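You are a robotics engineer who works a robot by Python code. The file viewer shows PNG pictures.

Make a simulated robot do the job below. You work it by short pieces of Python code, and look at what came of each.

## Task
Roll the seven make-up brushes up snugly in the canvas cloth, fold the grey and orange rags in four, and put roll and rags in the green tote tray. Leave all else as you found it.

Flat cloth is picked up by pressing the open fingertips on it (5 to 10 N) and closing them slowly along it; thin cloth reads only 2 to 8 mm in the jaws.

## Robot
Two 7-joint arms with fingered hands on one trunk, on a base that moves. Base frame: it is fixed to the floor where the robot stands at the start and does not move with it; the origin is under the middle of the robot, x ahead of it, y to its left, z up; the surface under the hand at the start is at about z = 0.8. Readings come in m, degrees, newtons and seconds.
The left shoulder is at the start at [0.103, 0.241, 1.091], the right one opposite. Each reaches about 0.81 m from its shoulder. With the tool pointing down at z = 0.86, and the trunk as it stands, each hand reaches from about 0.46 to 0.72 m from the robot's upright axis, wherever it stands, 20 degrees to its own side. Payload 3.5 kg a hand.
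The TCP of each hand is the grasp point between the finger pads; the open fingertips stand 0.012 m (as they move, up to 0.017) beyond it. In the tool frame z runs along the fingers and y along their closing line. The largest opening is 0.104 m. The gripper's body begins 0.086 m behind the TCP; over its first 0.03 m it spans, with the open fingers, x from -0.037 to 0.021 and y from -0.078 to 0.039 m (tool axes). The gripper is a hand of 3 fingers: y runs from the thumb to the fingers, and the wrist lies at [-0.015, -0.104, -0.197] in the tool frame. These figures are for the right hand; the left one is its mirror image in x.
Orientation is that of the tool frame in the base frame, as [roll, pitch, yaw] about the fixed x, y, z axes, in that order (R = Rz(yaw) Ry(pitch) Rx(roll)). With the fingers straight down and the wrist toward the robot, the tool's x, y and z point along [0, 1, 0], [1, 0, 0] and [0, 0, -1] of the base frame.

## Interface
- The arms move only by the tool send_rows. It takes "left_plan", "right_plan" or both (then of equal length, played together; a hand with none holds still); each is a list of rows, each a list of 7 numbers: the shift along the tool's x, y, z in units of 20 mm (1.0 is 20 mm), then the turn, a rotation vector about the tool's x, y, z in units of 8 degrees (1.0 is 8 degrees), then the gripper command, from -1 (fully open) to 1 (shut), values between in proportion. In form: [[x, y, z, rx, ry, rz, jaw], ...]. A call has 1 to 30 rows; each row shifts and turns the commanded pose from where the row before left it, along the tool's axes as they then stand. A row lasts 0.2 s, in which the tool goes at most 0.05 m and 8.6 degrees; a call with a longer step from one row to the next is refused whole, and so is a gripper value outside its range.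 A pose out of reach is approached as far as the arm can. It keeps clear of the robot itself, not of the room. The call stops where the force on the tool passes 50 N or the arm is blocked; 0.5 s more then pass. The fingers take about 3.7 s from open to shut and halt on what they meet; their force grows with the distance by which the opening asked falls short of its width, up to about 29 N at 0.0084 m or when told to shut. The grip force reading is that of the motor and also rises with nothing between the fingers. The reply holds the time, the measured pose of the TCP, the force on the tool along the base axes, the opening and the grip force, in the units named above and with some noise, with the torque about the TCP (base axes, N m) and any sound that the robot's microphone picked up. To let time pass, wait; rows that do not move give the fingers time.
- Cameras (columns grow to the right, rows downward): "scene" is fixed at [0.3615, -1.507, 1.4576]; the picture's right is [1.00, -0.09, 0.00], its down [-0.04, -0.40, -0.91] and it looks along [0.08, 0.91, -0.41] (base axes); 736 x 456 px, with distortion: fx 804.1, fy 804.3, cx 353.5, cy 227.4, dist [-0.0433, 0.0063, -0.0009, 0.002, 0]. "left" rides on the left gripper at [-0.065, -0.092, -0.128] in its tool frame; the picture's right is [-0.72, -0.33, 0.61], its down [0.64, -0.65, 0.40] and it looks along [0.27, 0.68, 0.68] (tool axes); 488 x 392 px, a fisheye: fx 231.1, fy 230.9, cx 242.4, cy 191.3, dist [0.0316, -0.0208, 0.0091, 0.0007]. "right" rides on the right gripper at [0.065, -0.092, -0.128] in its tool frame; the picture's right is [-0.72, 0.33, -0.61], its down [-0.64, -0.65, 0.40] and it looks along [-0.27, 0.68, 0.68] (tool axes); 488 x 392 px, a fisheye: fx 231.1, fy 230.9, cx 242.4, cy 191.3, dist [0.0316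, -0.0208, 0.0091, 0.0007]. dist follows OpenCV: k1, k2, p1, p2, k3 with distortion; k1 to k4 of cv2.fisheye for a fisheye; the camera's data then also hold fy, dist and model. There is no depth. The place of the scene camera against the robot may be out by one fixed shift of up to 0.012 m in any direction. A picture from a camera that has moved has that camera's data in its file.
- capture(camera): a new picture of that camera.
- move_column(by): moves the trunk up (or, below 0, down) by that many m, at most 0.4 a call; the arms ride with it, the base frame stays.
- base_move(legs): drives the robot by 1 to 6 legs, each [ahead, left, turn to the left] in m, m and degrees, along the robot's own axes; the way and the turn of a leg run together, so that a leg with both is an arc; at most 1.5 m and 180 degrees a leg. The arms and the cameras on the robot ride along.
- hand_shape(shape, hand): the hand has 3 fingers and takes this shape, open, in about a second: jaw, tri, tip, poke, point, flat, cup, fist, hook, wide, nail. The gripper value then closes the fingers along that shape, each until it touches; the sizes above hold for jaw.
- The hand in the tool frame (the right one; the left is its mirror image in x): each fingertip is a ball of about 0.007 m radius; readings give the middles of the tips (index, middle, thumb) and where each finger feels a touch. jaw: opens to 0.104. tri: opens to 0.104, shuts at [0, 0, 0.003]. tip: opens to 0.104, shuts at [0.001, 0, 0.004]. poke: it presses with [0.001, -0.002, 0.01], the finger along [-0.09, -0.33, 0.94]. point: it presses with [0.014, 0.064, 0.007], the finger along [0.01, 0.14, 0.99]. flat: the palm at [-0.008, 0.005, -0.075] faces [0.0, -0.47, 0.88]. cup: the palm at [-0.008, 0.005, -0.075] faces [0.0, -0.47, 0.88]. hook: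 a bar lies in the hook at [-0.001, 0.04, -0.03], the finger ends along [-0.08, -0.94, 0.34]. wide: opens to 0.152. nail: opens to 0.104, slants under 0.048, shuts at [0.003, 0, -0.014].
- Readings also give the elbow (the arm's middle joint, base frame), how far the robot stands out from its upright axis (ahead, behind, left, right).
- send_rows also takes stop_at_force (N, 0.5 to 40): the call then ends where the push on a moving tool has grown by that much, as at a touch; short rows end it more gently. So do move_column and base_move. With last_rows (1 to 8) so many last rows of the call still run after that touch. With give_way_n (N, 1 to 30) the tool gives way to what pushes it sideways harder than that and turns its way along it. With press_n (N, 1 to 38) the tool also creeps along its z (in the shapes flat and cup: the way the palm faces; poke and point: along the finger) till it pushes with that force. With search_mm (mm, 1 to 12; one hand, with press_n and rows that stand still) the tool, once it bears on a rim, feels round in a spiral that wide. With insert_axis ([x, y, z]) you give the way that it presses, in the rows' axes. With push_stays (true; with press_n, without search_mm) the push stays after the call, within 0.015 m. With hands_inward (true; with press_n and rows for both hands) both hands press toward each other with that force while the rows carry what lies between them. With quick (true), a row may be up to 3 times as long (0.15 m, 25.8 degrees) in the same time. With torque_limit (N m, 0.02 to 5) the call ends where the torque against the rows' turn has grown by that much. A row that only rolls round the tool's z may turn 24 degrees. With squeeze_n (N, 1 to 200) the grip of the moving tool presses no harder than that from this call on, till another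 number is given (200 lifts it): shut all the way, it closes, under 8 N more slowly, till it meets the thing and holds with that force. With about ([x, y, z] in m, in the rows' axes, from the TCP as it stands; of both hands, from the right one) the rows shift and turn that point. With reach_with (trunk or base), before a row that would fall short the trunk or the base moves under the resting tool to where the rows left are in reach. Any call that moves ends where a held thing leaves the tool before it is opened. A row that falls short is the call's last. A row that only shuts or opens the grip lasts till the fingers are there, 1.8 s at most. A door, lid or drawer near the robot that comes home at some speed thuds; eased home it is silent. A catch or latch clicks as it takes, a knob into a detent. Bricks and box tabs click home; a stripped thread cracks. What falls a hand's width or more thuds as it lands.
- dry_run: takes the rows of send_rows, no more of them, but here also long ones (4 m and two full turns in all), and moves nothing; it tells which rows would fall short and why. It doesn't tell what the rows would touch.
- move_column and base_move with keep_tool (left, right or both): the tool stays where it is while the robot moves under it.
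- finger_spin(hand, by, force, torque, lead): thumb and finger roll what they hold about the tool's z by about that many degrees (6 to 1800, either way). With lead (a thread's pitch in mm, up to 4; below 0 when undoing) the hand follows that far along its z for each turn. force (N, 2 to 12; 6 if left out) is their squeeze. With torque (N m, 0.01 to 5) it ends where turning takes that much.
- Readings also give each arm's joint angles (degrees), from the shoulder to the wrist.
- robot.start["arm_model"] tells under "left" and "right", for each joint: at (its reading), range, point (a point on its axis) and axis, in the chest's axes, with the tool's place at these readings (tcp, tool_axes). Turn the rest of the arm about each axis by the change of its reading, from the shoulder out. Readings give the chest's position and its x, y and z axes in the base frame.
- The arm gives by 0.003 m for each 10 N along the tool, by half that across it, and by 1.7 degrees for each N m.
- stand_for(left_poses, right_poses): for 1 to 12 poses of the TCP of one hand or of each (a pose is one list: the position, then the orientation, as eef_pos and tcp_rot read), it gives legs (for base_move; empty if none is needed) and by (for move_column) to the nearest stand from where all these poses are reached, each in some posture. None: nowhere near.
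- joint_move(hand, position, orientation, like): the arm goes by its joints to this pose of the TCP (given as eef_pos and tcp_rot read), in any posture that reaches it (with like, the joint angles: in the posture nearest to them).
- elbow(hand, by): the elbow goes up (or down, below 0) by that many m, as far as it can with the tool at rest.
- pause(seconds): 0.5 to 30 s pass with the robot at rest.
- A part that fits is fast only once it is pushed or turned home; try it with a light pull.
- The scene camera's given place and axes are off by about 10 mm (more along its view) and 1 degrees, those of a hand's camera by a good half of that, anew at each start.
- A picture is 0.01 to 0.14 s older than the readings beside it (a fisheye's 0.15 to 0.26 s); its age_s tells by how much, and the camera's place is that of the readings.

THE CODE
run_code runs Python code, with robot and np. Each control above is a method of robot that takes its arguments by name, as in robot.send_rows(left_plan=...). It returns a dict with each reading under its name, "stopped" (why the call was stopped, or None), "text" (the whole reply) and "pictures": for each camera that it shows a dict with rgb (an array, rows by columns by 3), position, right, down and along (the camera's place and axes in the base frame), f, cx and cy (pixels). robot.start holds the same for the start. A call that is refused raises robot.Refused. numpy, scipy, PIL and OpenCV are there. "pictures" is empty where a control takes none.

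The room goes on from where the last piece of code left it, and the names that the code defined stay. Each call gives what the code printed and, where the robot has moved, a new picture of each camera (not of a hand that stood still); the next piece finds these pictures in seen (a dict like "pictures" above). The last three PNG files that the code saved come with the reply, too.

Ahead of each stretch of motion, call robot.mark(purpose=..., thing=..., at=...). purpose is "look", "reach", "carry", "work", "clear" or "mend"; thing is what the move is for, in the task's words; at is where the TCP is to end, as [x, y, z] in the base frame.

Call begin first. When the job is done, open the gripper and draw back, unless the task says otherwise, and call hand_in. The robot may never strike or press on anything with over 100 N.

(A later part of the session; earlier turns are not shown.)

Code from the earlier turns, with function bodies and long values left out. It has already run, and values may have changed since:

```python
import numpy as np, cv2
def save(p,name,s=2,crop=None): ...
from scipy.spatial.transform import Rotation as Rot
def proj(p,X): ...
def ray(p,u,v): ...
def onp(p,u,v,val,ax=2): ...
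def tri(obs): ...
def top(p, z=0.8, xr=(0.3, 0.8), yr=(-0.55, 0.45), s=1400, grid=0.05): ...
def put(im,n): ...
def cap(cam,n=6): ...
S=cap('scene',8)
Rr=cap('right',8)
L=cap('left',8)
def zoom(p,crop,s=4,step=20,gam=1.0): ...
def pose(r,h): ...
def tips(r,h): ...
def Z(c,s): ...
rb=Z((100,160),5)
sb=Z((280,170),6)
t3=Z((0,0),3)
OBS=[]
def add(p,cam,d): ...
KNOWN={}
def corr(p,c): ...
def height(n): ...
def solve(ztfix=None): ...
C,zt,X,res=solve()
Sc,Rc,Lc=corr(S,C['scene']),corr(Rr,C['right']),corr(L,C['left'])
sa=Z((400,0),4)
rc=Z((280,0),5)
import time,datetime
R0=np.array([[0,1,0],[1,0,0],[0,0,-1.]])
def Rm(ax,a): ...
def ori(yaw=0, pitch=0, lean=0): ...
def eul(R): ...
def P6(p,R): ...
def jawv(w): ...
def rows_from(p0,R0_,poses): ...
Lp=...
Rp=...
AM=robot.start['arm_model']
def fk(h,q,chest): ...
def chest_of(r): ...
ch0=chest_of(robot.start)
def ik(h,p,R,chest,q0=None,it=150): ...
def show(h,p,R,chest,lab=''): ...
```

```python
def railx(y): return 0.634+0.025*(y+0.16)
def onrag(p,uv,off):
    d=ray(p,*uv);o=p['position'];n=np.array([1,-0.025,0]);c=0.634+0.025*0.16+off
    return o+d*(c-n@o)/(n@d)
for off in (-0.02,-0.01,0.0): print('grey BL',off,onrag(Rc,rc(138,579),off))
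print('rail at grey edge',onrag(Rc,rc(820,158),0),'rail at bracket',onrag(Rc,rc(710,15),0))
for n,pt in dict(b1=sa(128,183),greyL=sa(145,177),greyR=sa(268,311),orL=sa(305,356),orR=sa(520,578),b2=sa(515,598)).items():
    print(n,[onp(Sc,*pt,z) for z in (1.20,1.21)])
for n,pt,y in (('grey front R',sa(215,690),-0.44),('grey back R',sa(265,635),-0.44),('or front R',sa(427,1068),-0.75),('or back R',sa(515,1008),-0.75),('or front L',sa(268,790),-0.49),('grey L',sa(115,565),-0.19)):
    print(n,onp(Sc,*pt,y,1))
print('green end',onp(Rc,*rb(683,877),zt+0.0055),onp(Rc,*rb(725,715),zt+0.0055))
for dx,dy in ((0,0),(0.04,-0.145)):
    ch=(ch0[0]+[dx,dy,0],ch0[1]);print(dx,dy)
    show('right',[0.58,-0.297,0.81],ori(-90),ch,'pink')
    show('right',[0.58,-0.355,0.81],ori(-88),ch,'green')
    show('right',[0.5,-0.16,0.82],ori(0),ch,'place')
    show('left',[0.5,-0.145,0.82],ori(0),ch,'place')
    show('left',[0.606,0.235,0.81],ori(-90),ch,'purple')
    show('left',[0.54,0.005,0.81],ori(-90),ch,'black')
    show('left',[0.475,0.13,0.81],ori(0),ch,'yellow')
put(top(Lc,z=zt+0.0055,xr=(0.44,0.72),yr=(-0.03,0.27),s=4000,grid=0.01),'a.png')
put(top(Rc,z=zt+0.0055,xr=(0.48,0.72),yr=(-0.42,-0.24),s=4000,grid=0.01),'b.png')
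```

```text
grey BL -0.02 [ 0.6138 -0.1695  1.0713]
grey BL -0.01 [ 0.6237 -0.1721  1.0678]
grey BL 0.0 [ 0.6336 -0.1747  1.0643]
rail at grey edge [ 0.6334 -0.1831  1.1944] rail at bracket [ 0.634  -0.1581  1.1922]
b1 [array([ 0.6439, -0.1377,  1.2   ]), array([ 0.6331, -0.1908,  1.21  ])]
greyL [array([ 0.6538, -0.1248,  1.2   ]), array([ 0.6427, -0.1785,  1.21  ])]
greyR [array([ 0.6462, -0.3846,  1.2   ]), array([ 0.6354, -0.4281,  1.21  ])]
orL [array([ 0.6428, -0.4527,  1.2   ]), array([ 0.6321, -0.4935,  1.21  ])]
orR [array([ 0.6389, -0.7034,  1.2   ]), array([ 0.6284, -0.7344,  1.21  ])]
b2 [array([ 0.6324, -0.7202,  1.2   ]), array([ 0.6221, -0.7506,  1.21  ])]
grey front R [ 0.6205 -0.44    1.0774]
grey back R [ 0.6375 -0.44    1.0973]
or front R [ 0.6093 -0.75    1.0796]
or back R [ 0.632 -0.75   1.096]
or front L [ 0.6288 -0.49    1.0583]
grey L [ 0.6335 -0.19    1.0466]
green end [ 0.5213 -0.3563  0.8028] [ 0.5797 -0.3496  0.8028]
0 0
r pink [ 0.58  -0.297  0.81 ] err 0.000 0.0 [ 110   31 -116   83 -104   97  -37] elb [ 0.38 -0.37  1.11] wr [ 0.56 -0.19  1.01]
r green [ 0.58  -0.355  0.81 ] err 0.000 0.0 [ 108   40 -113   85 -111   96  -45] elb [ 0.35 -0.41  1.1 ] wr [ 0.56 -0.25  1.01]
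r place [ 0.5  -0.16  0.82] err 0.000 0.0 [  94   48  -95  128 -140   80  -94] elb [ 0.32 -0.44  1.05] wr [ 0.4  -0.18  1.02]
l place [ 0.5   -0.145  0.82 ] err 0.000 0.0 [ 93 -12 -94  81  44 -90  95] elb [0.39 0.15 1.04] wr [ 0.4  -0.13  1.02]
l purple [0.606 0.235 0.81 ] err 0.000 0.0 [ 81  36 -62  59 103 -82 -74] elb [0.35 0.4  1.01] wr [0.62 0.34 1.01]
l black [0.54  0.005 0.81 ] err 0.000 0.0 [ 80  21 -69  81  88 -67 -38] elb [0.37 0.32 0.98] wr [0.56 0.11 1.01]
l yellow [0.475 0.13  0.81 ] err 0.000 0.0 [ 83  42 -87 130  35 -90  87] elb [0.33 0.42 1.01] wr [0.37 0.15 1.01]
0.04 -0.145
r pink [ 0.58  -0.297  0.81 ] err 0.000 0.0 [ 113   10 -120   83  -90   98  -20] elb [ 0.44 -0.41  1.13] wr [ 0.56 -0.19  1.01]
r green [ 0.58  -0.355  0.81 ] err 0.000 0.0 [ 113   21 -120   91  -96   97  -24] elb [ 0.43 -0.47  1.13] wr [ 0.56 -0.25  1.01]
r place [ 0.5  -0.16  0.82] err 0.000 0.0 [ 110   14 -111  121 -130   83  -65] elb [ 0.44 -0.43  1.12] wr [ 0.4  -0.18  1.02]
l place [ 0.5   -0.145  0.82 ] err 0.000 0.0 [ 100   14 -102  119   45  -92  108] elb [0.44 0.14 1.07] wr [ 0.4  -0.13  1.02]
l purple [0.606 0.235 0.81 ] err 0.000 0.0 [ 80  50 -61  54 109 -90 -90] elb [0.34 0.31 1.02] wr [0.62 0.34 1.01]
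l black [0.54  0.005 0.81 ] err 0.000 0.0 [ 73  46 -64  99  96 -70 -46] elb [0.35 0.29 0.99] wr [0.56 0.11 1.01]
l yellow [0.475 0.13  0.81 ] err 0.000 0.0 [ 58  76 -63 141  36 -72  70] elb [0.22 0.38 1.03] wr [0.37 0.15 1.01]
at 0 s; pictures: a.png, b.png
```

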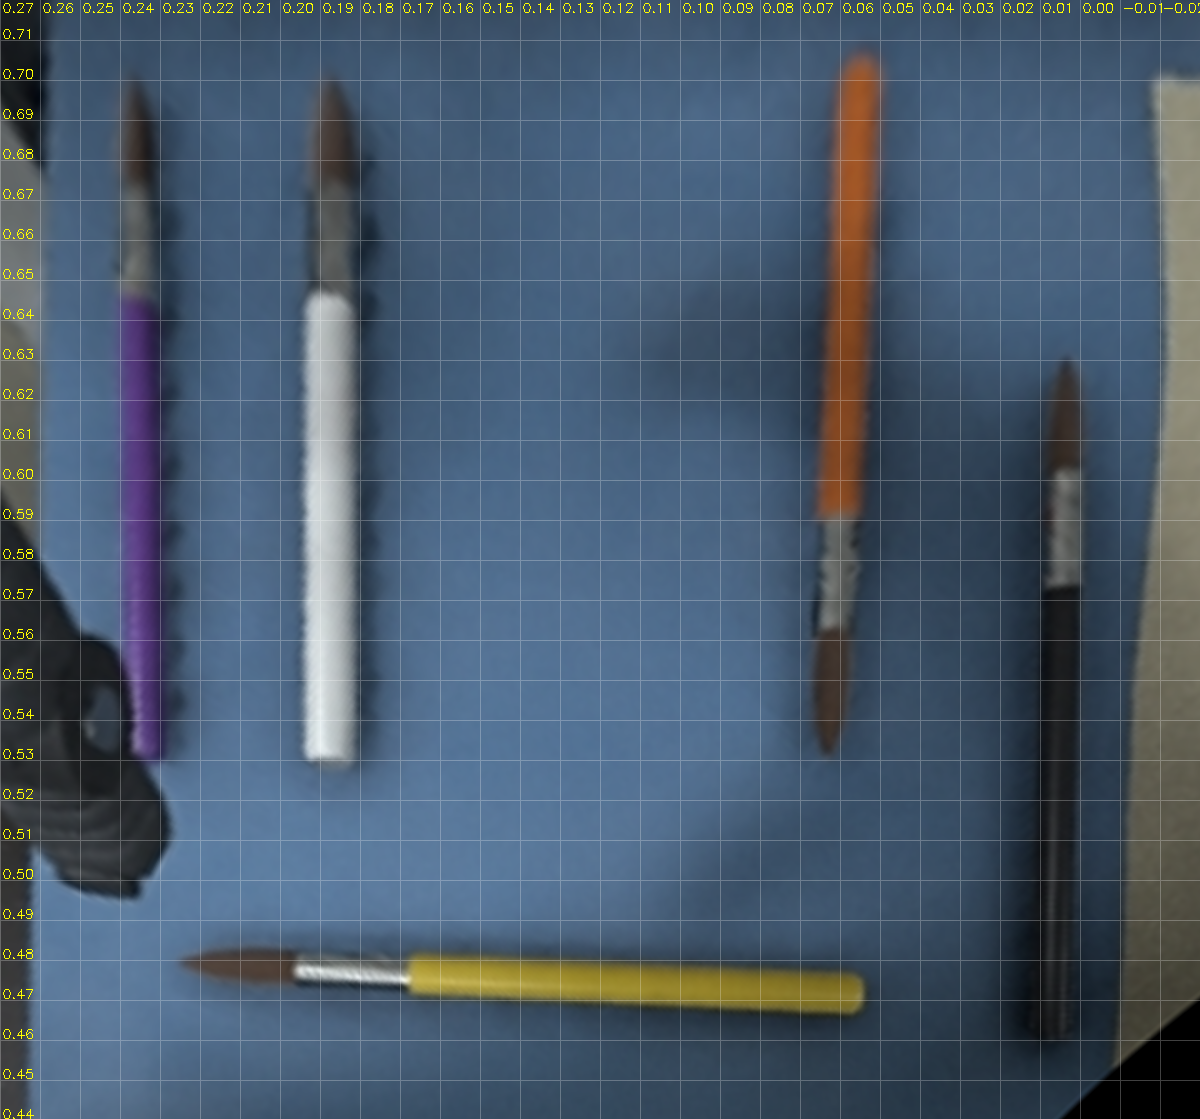

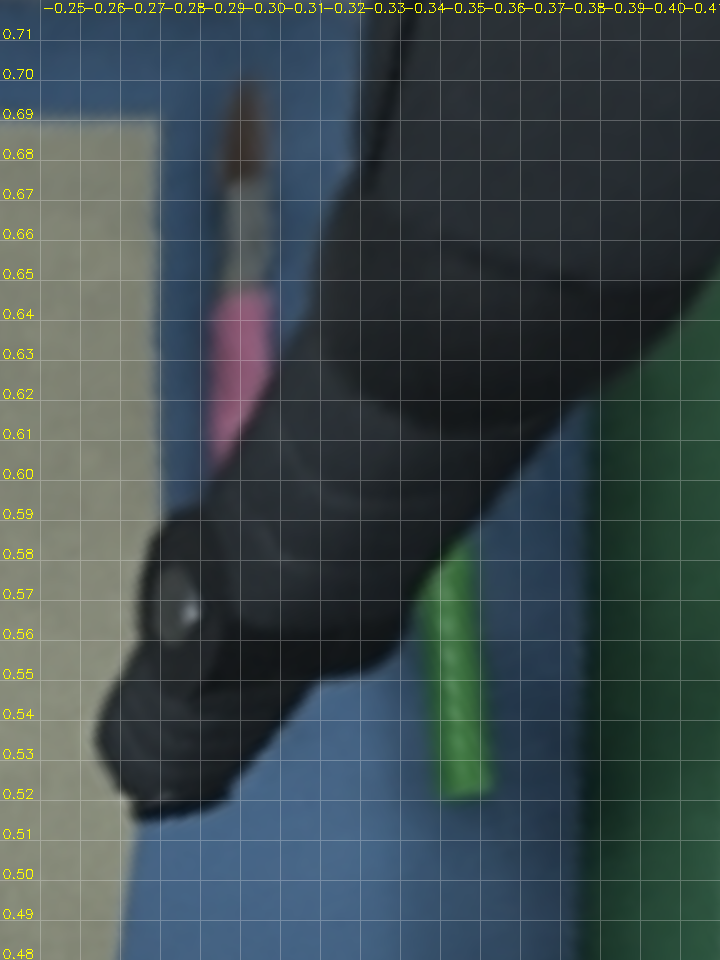

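```python
from scipy.interpolate import PchipInterpolator
ST={'r':robot.start,'jaw':{'left':-1.0,'right':-1.0}}
def cur(h): return pose(ST['r'],h)
def curve(h,wps,start=None):
    p,R=start or cur(h)
    Ps=[p]+[np.array(w[0],float) for w in wps];Rs=[R]+[w[1] for w in wps]
    Rref=Rs[len(Rs)//2]
    V=[Rot.from_matrix(Q@Rref.T).as_rotvec() for Q in Rs]
    d=[max(np.linalg.norm(Ps[i+1]-Ps[i]),0.25*Rot.from_matrix(Rs[i+1]@Rs[i].T).magnitude(),1e-5) for i in range(len(wps))]
    s=np.r_[0,np.cumsum(d)];L=s[-1]
    f=PchipInterpolator(s/L,np.hstack([Ps,V]))
    return (lambda u:(f(u)[:3],Rot.from_rotvec(f(u)[3:]).as_matrix()@Rref)),L
def ease(n,a=0.25,b=0.3):
    t=(np.arange(n)+0.5)/n;v=np.minimum(1,np.minimum((t+0.03)/a,(1-t+0.03)/b)) if n>2 else np.ones(n)
    return np.cumsum(v)/v.sum()
def plan(goals,speed=0.03,n=None,jaw=None,jaw_at=0.0,hold=0,starts=None):
    cs={h:curve(h,w,(starts or {}).get(h)) for h,w in goals.items()}
    if n is None: n=int(max(2,np.ceil(max(c[1] for c in cs.values())/speed*1.3)))
    while True:
        out={};ok=True
        for h,(f,L) in cs.items():
            j0=ST['jaw'][h];j1=(jaw or {}).get(h,j0)
            ps=[(*f(min(u,1)),j1 if (i+1)/n>jaw_at else j0) for i,u in enumerate(ease(n))]
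            ps+= [ps[-1]]*hold
            rows=rows_from(*((starts or {}).get(h) or cur(h)),ps);A=np.array(rows)
            if np.linalg.norm(A[:,:3],axis=1).max()>2.4 or np.linalg.norm(A[:,3:6],axis=1).max()>1.05: ok=False
            out[h+'_plan']=rows
        if ok: return out
        n+=1
def brief(r,hs=('left','right')):
    s='t=%.1f stopped=%s'%(r['time'],r['stopped'])
    for h in hs:
        s+='\n %s p=%s rot=%s F=%s open=%.4f ff=%.1f q=%s'%(h[0],np.array(r[h+'_eef_pos']),r[h+'_tcp_rot'],r[h+'_force'],r[h+'_opening'],r[h+'_finger_force'],np.round(r[h+'_joint angles']).astype(int))
    base=set(robot.start.keys())
    ex={k:v for k,v in r.items() if k not in base}
    if ex: s+='\n extra '+str(ex)
    print(s)
def send(pl,quiet=False,**kw):
    n=len(next(iter(pl.values())));r=None
    for i in range(0,n,30):
        r=robot.send_rows(**{k:v[i:i+30] for k,v in pl.items()},**kw);ST['r']=r
        for k,v in pl.items(): ST['jaw'][k[:-5]]=v[min(i+29,n-1)][6]
        if r['stopped']: break
    if not quiet or r['stopped']: brief(r,[k[:-5] for k in pl])
    return r
def dry(pl):
    n=len(next(iter(pl.values())))
    t=robot.dry_run(**{k:v[:30] for k,v in pl.items()})['text'];print(n,'rows:',t);return t
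def go(goals,speed=0.03,n=None,jaw=None,jaw_at=0.0,hold=0,quiet=False,**kw):
    return send(plan(goals,speed,n,jaw,jaw_at,hold),quiet,**kw)
def grip(jaw,n=1,quiet=False,**kw):
    return send({h+'_plan':[[0,0,0,0,0,0,j]]*n for h,j in jaw.items()},quiet,**kw)
def cam(name,n=4): return corr(cap(name,n),C[name])
Rpk=ori(-92.5)
pl=plan({'right':[([0.57,-0.27,0.87],ori(-70)),([0.588,-0.301,0.835],Rpk)]},jaw={'right':jawv(0.027)})
dry(pl)
```

```text
18 rows: every row is in reach
right fingertips at the last pose, as now bent (base frame): [[0.591, -0.359, 0.832], [0.574, -0.36, 0.831], [0.59, -0.242, 0.833]]
at 0 s; pictures: scene
```

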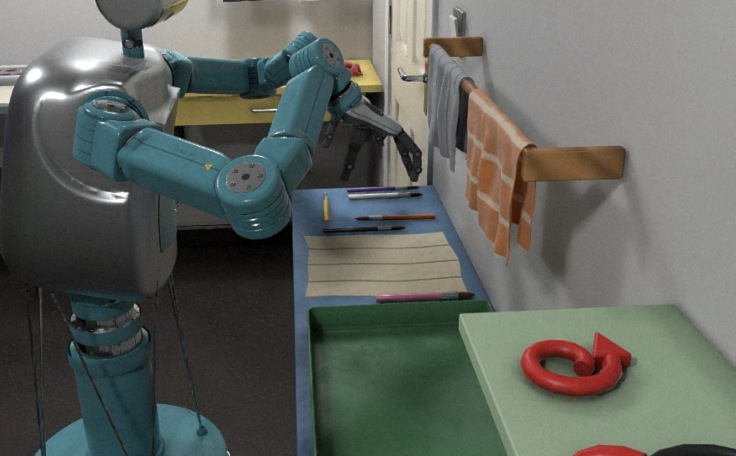

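```python
robot.mark(purpose='reach',thing='pink make-up brush',at=[0.588,-0.301,0.81])
t0=time.time();r=send(pl);print(time.time()-t0);print(r['text'])
p1=cam('right');put(top(p1,z=zt+0.0055,xr=(0.44,0.74),yr=(-0.44,-0.2),s=4000,grid=0.01),'a.png')
put(zoom(p1,(0,0,488,392),3,gam=0.8),'b.png')
```

```text
t=4.0 stopped=None
 r p=[ 0.5876 -0.3012  0.8345] rot=[-179.9, 0.0, -2.7] F=[0.9, 0.4, -0.2] open=0.0270 ff=0.1 q=[ 108   32 -109   80 -107  103  -40]
 extra {"right joints allow a turn about the tool's z of": [60.0, -120.0]}
6.977809429168701
time: 4.0
left_eef_pos: [0.5378, 0.1806, 0.9345]
left_tcp_rot: [-180.0, 0.1, 90.0]
left_force: [-0.2, 0.3, 0.0]
left_torque: [-0.05, -0.02, -0.02]
left_opening: 0.1036
left_finger_force: 0.1
left_shape: jaw
left_fingertips: [[-0.0067, 0.0583, 0.0025], [0.0107, 0.0587, 0.0043], [-0.0003, -0.0589, 0.0024]]
left_joint angles: [83.4, 44.0, -57.7, 121.1, 51.2, -97.9, 62.7]
left_elbow: [0.328, 0.433, 1.026]
right_eef_pos: [0.5876, -0.3012, 0.8345]
right_tcp_rot: [-179.9, 0.0, -2.7]
right_force: [0.9, 0.4, -0.2]
right_torque: [-0.1, 0.11, -0.06]
right_opening: 0.027
right_finger_force: 0.1
right_shape: jaw
right_fingertips: [[0.0058, 0.0205, 0.0037], [-0.0109, 0.0208, 0.0037], [-0.0004, -0.0208, 0.0028]]
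right_joint angles: [107.8, 31.5, -108.8, 80.4, -106.7, 103.3, -39.5]
right_elbow: [0.374, -0.375, 1.103]
right joints allow a turn about the tool's z of: [60.0, -120.0]
trunk travel left (down, up): [-0.19, 0.564]
robot x, y, heading: [0.0028, 0.0008, 0.0]
stands out: [0.68, 0.24, 0.5, 0.45]
chest position: [0.0835, -0.0001, 1.0965]
chest axes: [[0.9728, 0.0, -0.2318], [0.0, 1.0, 0.0001], [0.2318, -0.0001, 0.9728]]
at 4 s; pictures: scene, right, a.png, b.png
```

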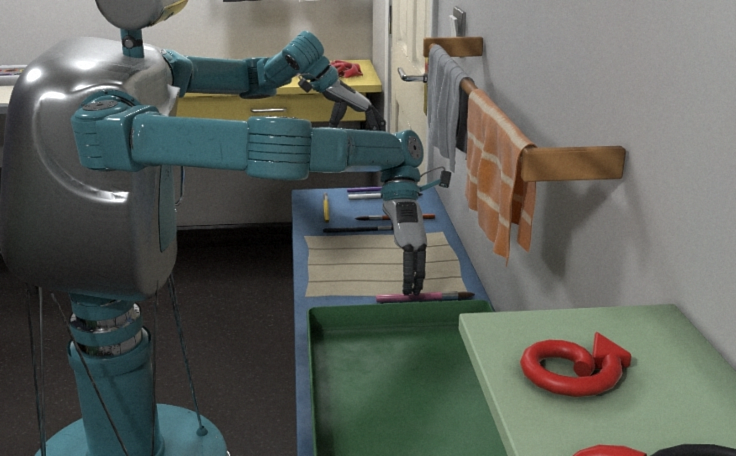

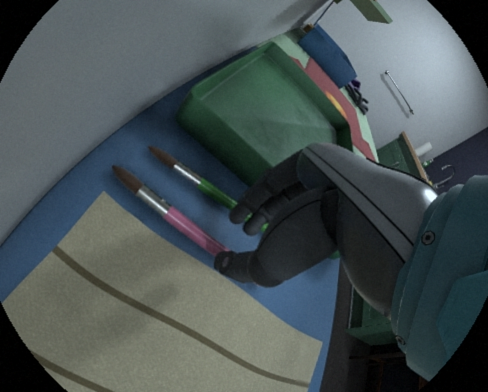

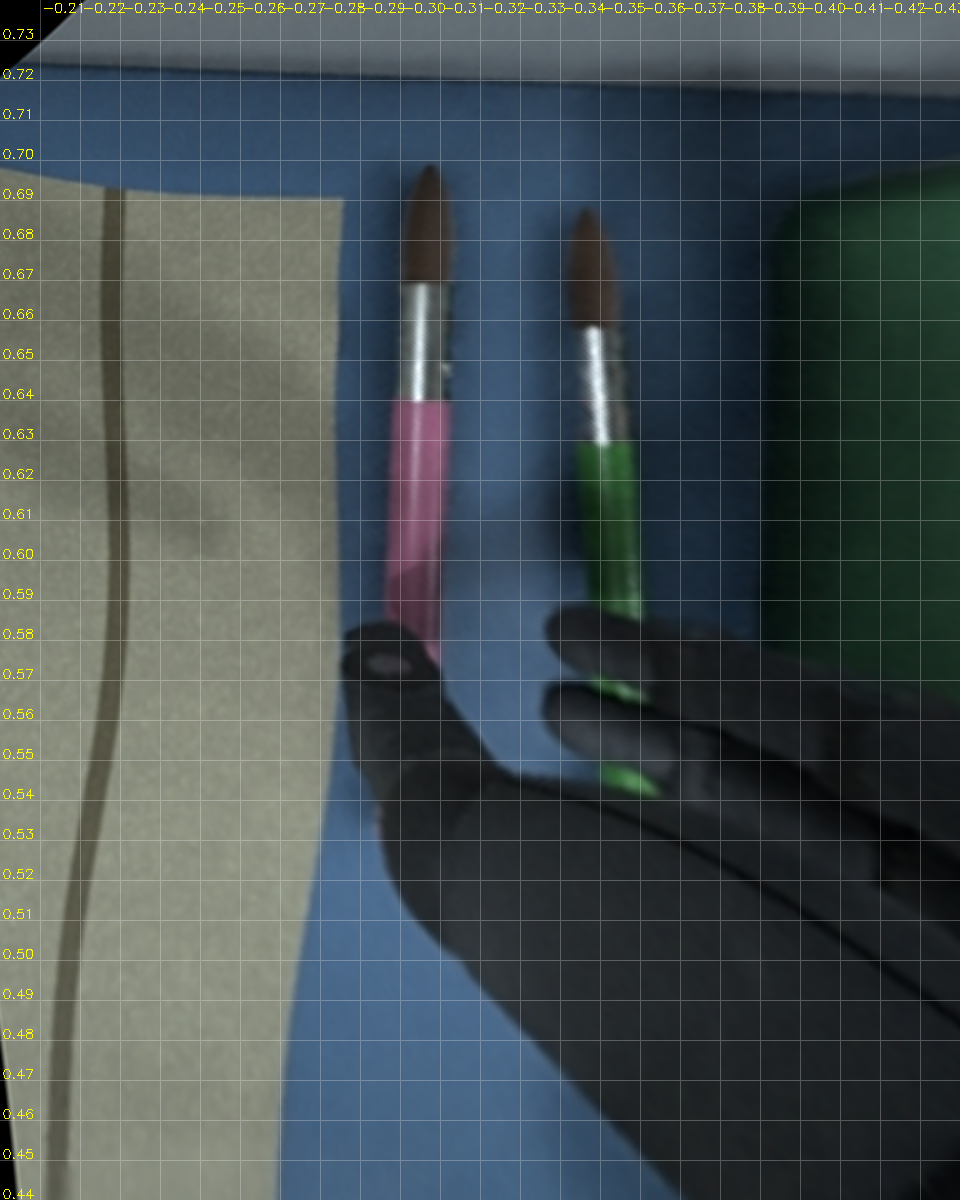

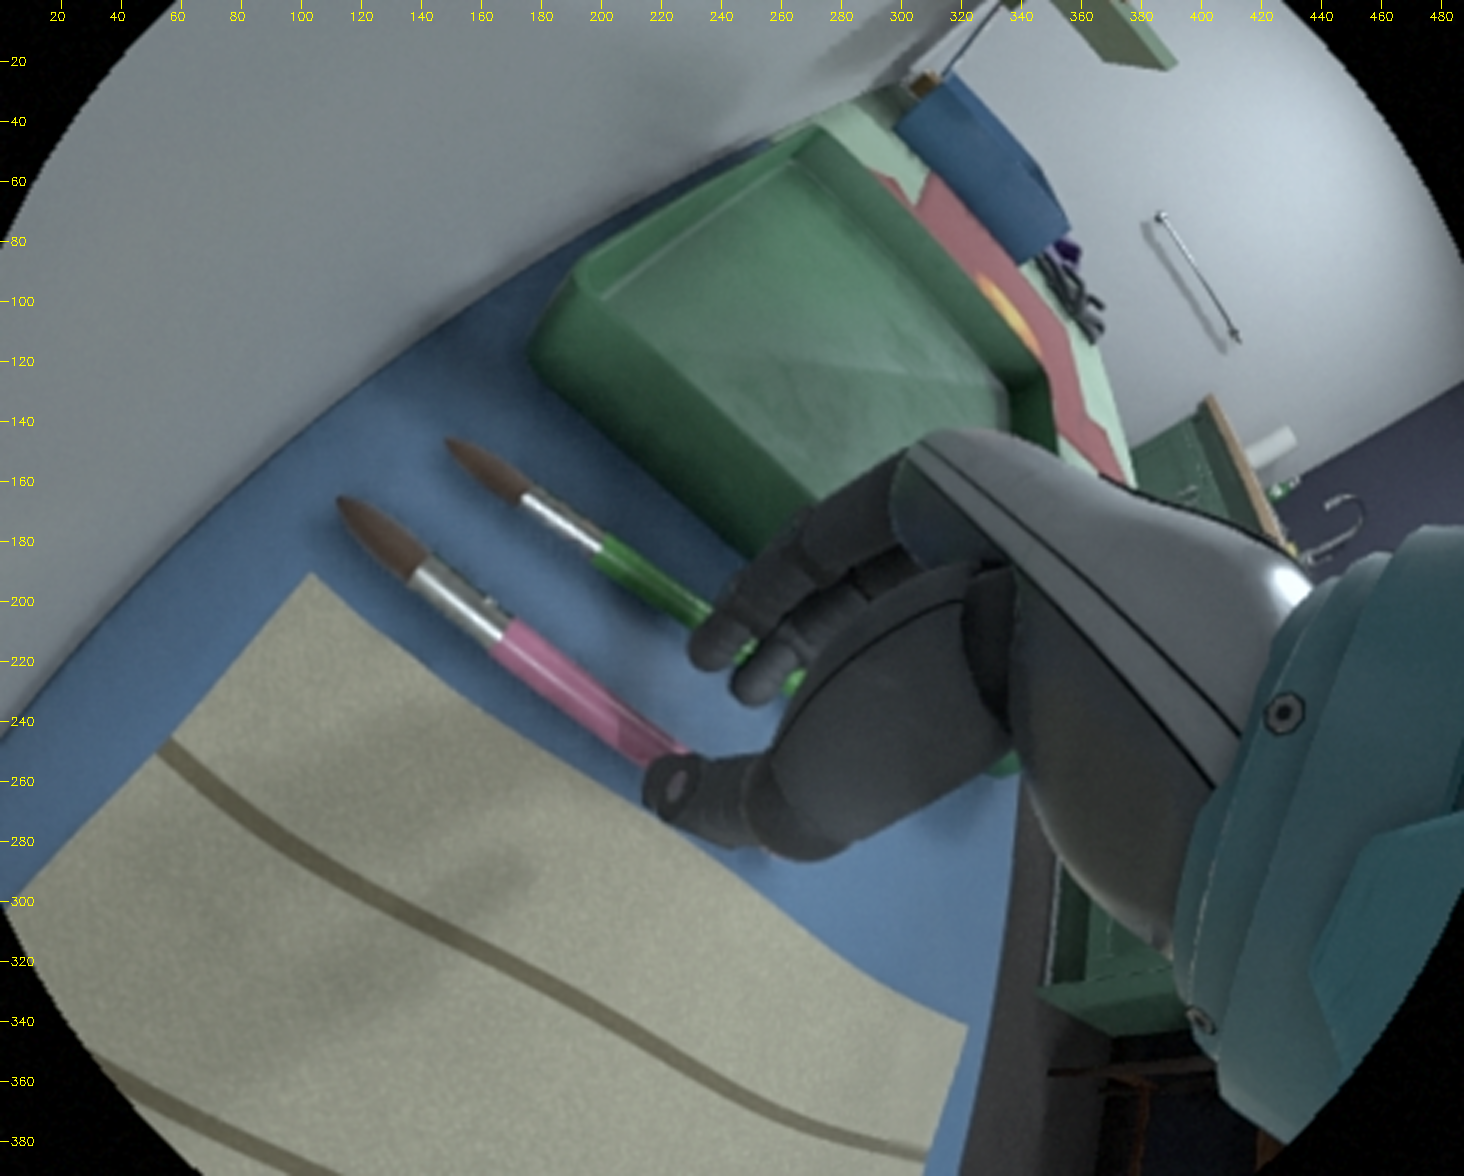

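```python
raw=seen['right']
tp=tips(ST['r'],'right');KNOWN['R2i'],KNOWN['R2m']=tp[0],tp[1]
_h=height
def height(n): return None if n in KNOWN else _h(n)
add(raw,'right',dict(cFR=t3(311,573),c3F=t3(165,743),cNR=t3(968,1026),pk_t=t3(337,497),pk_f=t3(503,636),gr_t=t3(445,439),gr_f=t3(603,550),R2i=t3(712,645),R2m=t3(755,680)))
C,zt,X,res=solve()
print(C,zt,np.sqrt(np.mean(res**2)))
for n in X: print(n,X[n])
for o,r_ in zip(OBS,res[:2*len(OBS)].reshape(-1,2)):
    if np.abs(r_).max()>1.5: print(o[1],o[2],r_)
```

```text
{'scene': array([ 0.0026, -0.0046,  0.0067,  0.0103,  0.0163,  0.0123]), 'right': array([ 0.0014, -0.0029, -0.0106,  0.0003,  0.0108,  0.0089]), 'left': array([-0.0009, -0.0004,  0.0023, -0.0001,  0.0053, -0.0051])} 0.7989360536666219 0.670400344296928
bl_e [0.46   0.0069 0.8038]
bl_f [0.572  0.0029 0.8045]
bl_t [0.6294 0.002  0.8039]
c1F [ 0.7011 -0.0838  0.8004]
c1N [ 0.426  -0.0712  0.8012]
c2F [ 0.705  -0.1548  0.8006]
c2N [ 0.4208 -0.1419  0.8007]
c3F [ 0.694  -0.2263  0.8008]
c3N [ 0.4169 -0.2115  0.8005]
cFL [ 0.7026 -0.0215  0.8013]
cFR [ 0.6915 -0.2836  0.8009]
cNL [ 0.4193 -0.0099  0.8009]
cNR [ 0.4081 -0.2673  0.8007]
gr_f [ 0.6282 -0.3479  0.8044]
gr_t [ 0.6884 -0.3433  0.8044]
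or_e [0.7017 0.0529 0.8053]
or_f [0.5904 0.0592 0.8048]
or_t [0.5303 0.0619 0.8042]
pk_e [ 0.5291 -0.2956  0.8044]
pk_f [ 0.6406 -0.3016  0.8049]
pk_t [ 0.6992 -0.3035  0.8053]
pu_e [0.5309 0.2324 0.804 ]
pu_f [0.644  0.2332 0.8041]
pu_t [0.7001 0.2341 0.8039]
tFL [0.7365 0.2585 0.7987]
wh_e [0.5299 0.1866 0.8051]
wh_f [0.6429 0.1851 0.8053]
wh_t [0.6991 0.1847 0.8044]
ye_e [0.4704 0.0541 0.805 ]
ye_t [0.4792 0.2242 0.8044]
Ri [ 0.6033 -0.1873  0.9886]
Rm [ 0.6047 -0.2042  0.9877]
Rt [ 0.4862 -0.1932  0.9898]
Li [0.5961 0.174  0.932 ]
Lm [0.5965 0.1914 0.9302]
Lt [0.4789 0.1804 0.9321]
R2i [ 0.5924 -0.3219  0.8308]
R2m [ 0.5757 -0.3215  0.8308]
right c3F [ 1.6872 -0.0654]
right pk_f [-1.5457  2.8762]
right Rt [ 1.8245 -3.9687]
right cNR [ 0.6012 -2.4709]
at 4 s; pictures: none, as the robot has not moved
```

```python
r=go({'right':[([0.588,-0.3005,0.817],Rpk)]},n=3,quiet=True)
p,R=cur('right')
r=send({'right_plan':[[0,0,0.1,0,0,0,jawv(0.027)]]*6},stop_at_force=3)
print(tips(r,'right'))
```

```text
t=6.6 stopped=stopped in row 5 (right hand): the force on the tool changed by as much as was asked; the commanded pose now lies on the row's line, as far along as the tool got
 r p=[ 0.5884 -0.3006  0.8122] rot=[-179.9, 0.0, -2.2] F=[0.2, 0.7, 0.7] open=0.0270 ff=0.1 q=[ 105   31 -110   79 -108  101  -39]
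 extra {"right joints allow a turn about the tool's z of": [60.0, -110.0], 'stopped in row 5 (right hand)': "the force on the tool changed by as much as was asked; the commanded pose now lies on the row's line, as far along as the tool got"}
[[ 0.5934 -0.3213  0.8085]
 [ 0.5767 -0.321   0.8085]
 [ 0.5888 -0.2798  0.8094]]
at 7 s; pictures: scene, right
```

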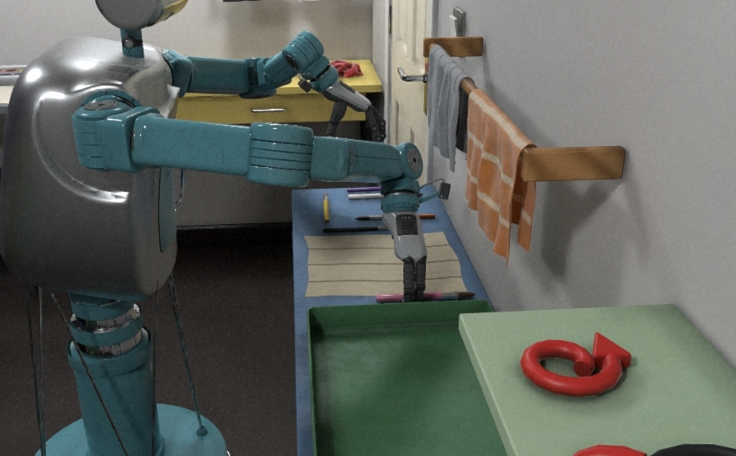

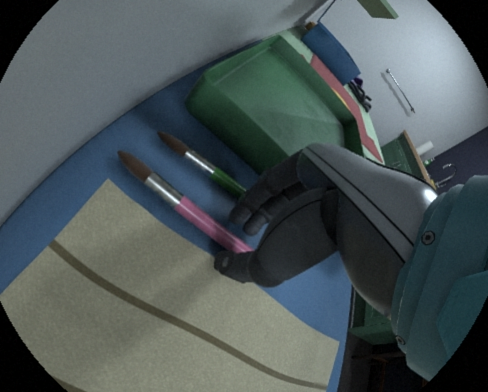

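```python
r=grip({'right':1.0},n=1,squeeze_n=8);print(r['right_fingertips'])
if r['right_opening']>0.016: r=grip({'right':1.0},n=2)
print(r['text'][-600:])
```

```text
t=8.0 stopped=None
 r p=[ 0.5885 -0.3006  0.8129] rot=[-179.9, 0.0, -2.2] F=[0.9, 0.7, 2.2] open=0.0037 ff=8.0 q=[ 106   31 -110   79 -108  101  -39]
 extra {'left_mean force': [-0.27, 0.27, -0.07], 'right_mean force': [0.4, 0.97, 1.44], 'right_touch': [[0.0063, 0.0037, 0.0043], [-0.0102, 0.0042, 0.0045], [-0.0001, -0.0078, 0.0047]], "right joints allow a turn about the tool's z of": [60.0, -110.0]}
[[0.0063, 0.0091, 0.0037], [-0.0106, 0.0088, 0.005], [0.0007, -0.0131, 0.0038]]
tips: [[0.0063, 0.0091, 0.0037], [-0.0106, 0.0088, 0.005], [0.0007, -0.0131, 0.0038]]
right_touch: [[0.0063, 0.0037, 0.0043], [-0.0102, 0.0042, 0.0045], [-0.0001, -0.0078, 0.0047]]
right_joint angles: [105.5, 30.9, -109.5, 79.2, -108.1, 101.0, -39.2]
right_elbow: [0.376, -0.372, 1.092]
right joints allow a turn about the tool's z of: [60.0, -110.0]
trunk travel left (down, up): [-0.19, 0.564]
robot x, y, heading: [0.0028, 0.0008, 0.0]
stands out: [0.68, 0.24, 0.51, 0.45]
chest position: [0.0833, 0.0001, 1.0965]
chest axes: [[0.9728, 0.0, -0.2315], [0.0, 1.0, -0.0001], [0.2315, 0.0001, 0.9728]]
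at 8 s; pictures: scene, right
```

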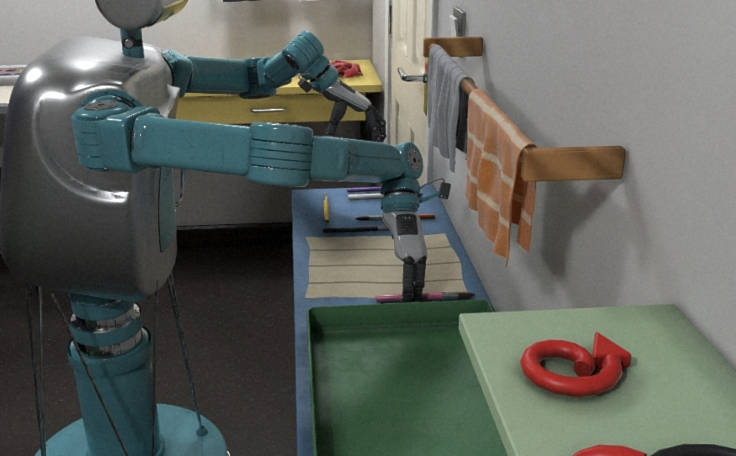

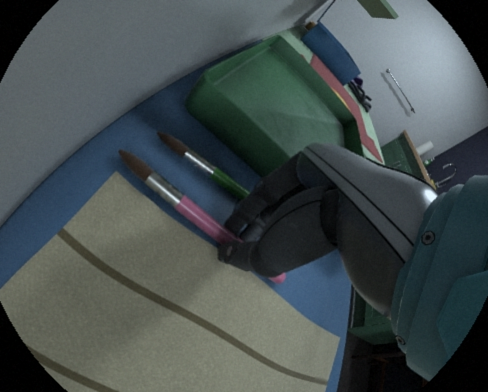

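```python
p1=cam('right');put(zoom(p1,(160,170,320,320),8,gam=0.7),'a.png')
put(top(p1,z=0.803,xr=(0.40,0.74),yr=(-0.40,-0.1),s=3000,grid=0.01),'b.png')
s1=cam('scene');put(zoom(s1,(370,250,480,320),10,gam=0.7),'c.png')
```

```text
at 8 s; pictures: a.png, b.png, c.png
```

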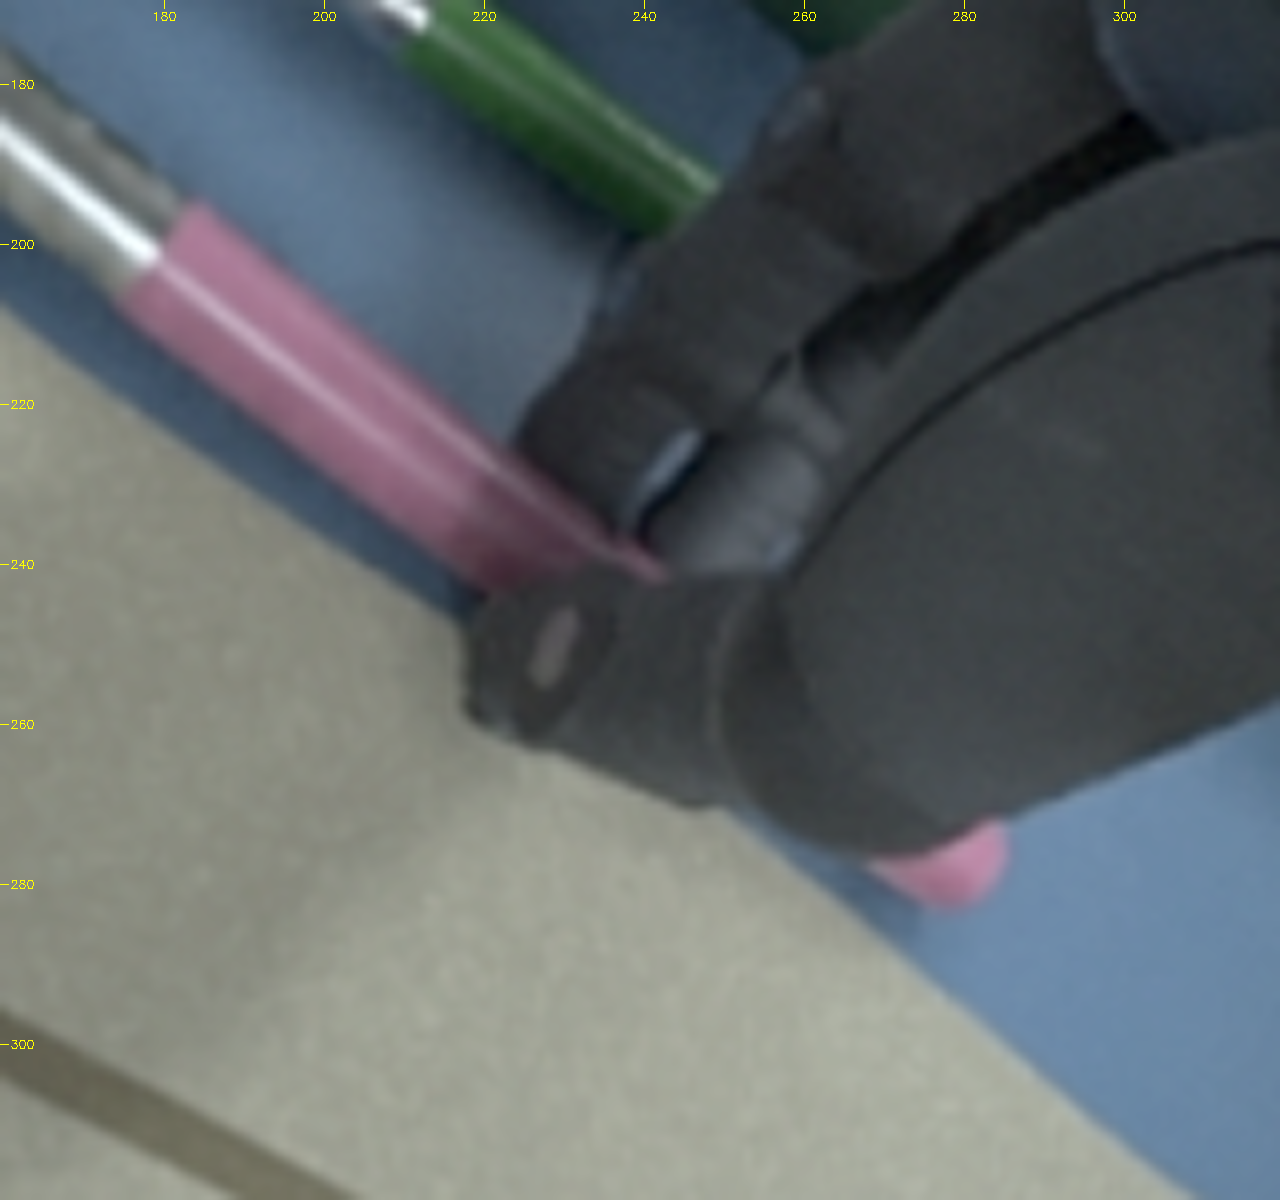

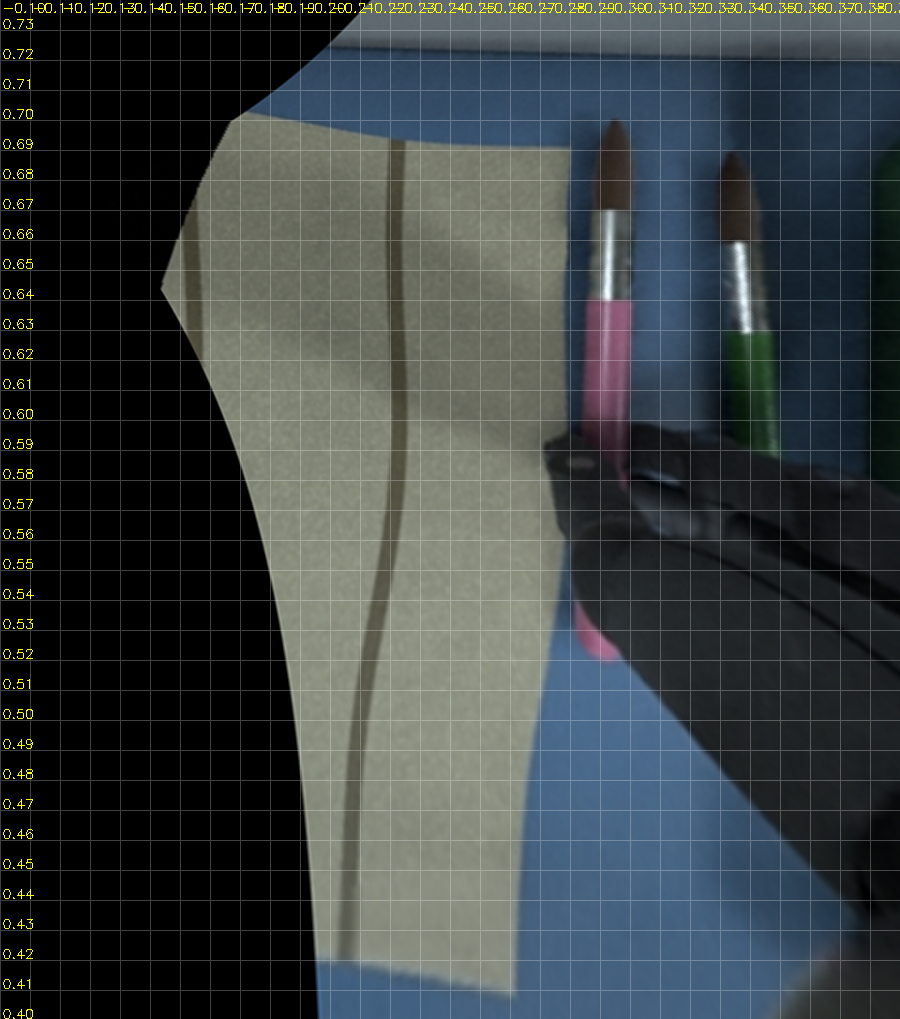

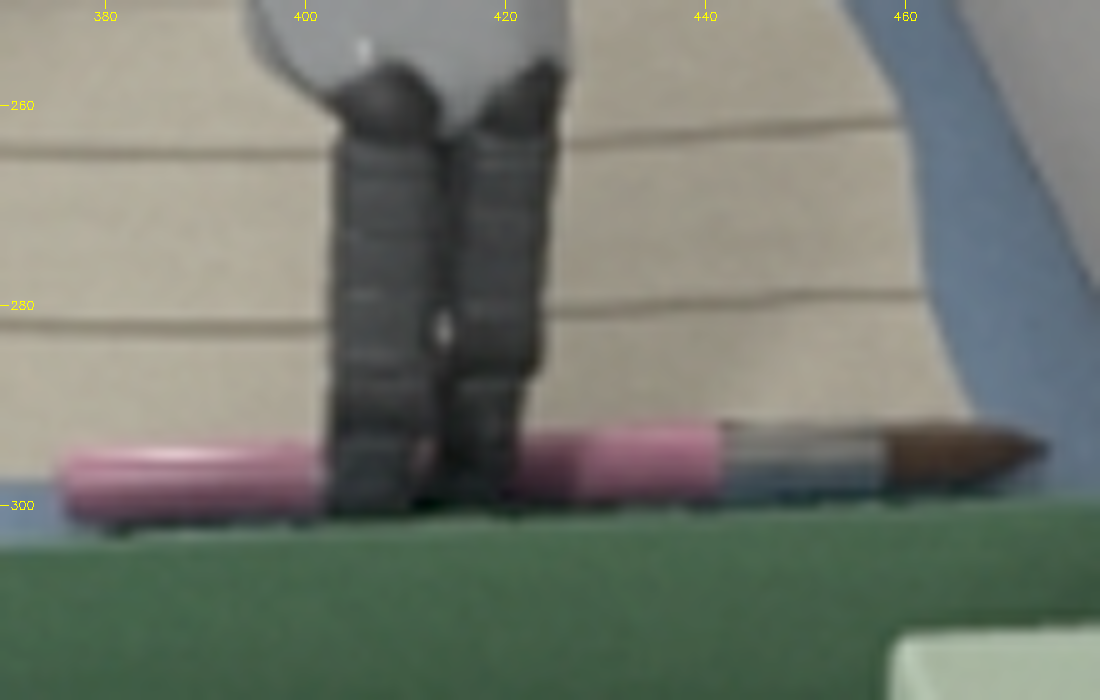

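```python
YAW=-2.2
robot.mark(purpose='carry',thing='pink make-up brush',at=[0.545,-0.176,0.817])
pl=plan({'right':[([0.587,-0.299,0.828],ori(-92)),([0.56,-0.24,0.845],ori(-50)),([0.545,-0.178,0.83],ori(YAW-2)),([0.545,-0.176,0.8185],ori(YAW+0.3))]})
if 'every row' in dry(pl):
    r=send(pl);print(r['right_fingertips'],r.get('right_touch'))
p1=cam('right');put(top(p1,z=0.81,xr=(0.40,0.74),yr=(-0.33,0.03),s=3000,grid=0.01),'b.png')
```

```text
19 rows: every row is in reach
right fingertips at the last pose, as now bent (base frame): [[0.554, -0.17, 0.813], [0.553, -0.187, 0.812], [0.532, -0.175, 0.813]]
t=12.3 stopped=None
 r p=[ 0.5448 -0.1755  0.8171] rot=[-179.9, 0.1, 88.1] F=[1.1, -0.2, -0.2] open=0.0033 ff=8.1 q=[ 112   43 -116  118 -134   65  -88]
 extra {'right_touch': [[0.006, 0.0034, 0.0043], [-0.0115, 0.0045, 0.0053], [-0.0004, -0.0091, 0.0049]], "right joints allow a turn about the tool's z of": [300.0, -40.0]}
[[0.0063, 0.0091, 0.0037], [-0.0114, 0.0096, 0.004], [0.0007, -0.0131, 0.0038]] [[0.006, 0.0034, 0.0043], [-0.0115, 0.0045, 0.0053], [-0.0004, -0.0091, 0.0049]]
at 12 s; pictures: scene, right, b.png
```

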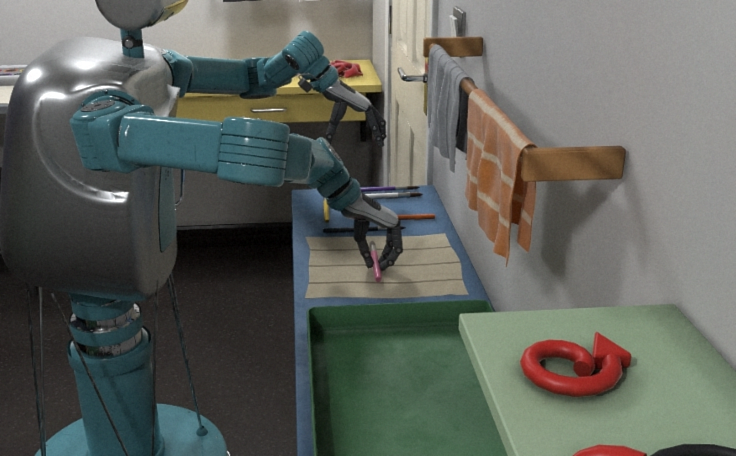

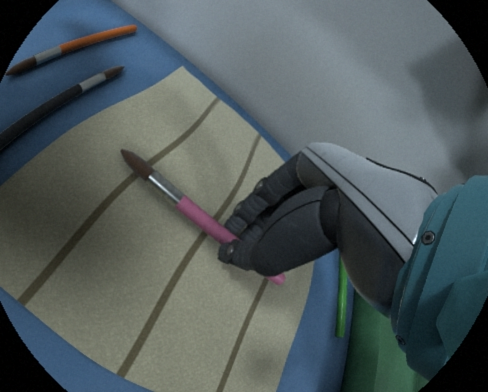

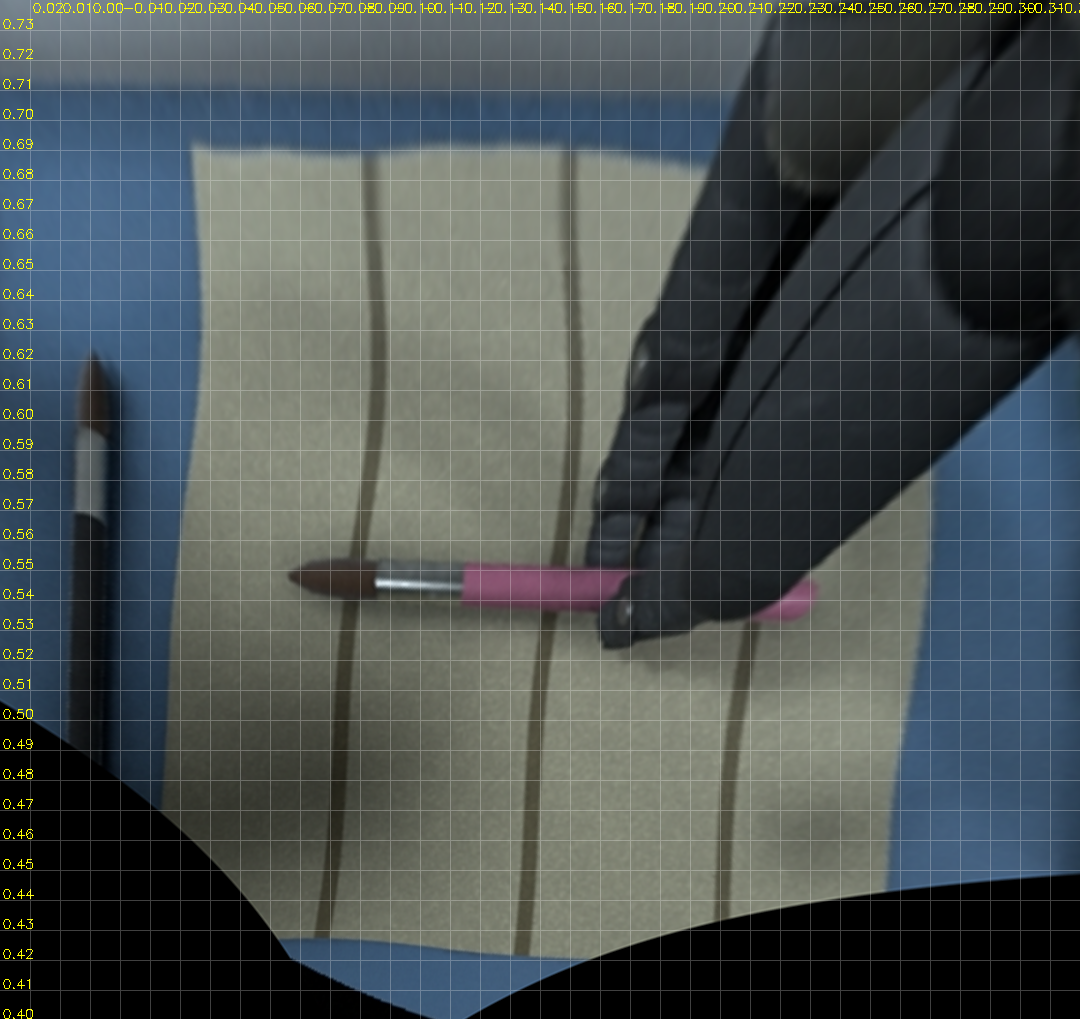

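```python
robot.mark(purpose='clear',thing='pink make-up brush',at=[0.545,-0.176,0.83])
r=grip({'right':jawv(0.021)},n=1)
Sc=corr(S,C['scene']);Pc=corr(raw,C['right'])
for z in (0.84,0.845,0.85):
    print(z,[onp(Pc,*t3(*a),z)[:2] for a in ((600,312),(700,405),(810,505))],[onp(Sc,*sb(*a),z)[:2] for a in ((400,815),(1100,785))])
print('green',[onp(Pc,*t3(*a),0.8063) for a in ((445,439),(603,550),(700,617))])
p1=cam('right');put(top(p1,z=0.808,xr=(0.40,0.74),yr=(-0.42,0.03),s=3000,grid=0.01),'b.png')
s1=cam('scene');put(zoom(s1,(330,190,430,300),10,gam=0.7),'c.png')
print(proj(s1,tips(r,'right')))
```

```text
t=13.5 stopped=None
 r p=[ 0.5447 -0.1757  0.8173] rot=[-179.9, 0.1, 88.0] F=[1.0, 0.0, 0.1] open=0.0207 ff=0.1 q=[ 112   43 -116  118 -134   65  -88]
 extra {'left_mean force': [-0.23, 0.16, -0.38], 'right_mean force': [1.05, -0.04, -0.1], "right joints allow a turn about the tool's z of": [300.0, -40.0]}
0.84 [array([ 0.6775, -0.3944]), array([ 0.6332, -0.3913]), array([ 0.5824, -0.3904])] [array([ 0.4699, -0.3798]), array([ 0.6577, -0.3849])]
0.845 [array([ 0.6768, -0.3873]), array([ 0.6342, -0.3843]), array([ 0.5854, -0.3835])] [array([ 0.469 , -0.3888]), array([ 0.6553, -0.3939])]
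0.85 [array([ 0.6762, -0.3802]), array([ 0.6353, -0.3774]), array([ 0.5884, -0.3766])] [array([ 0.4682, -0.3979]), array([ 0.6529, -0.4029])]
green [array([ 0.6881, -0.3417,  0.8063]), array([ 0.6286, -0.3463,  0.8063]), array([ 0.5892, -0.3493,  0.8063])]
[[385.1039 260.4683]
 [386.2279 265.0964]
 [365.4935 262.427 ]]
at 14 s; pictures: scene, right, b.png, c.png
```

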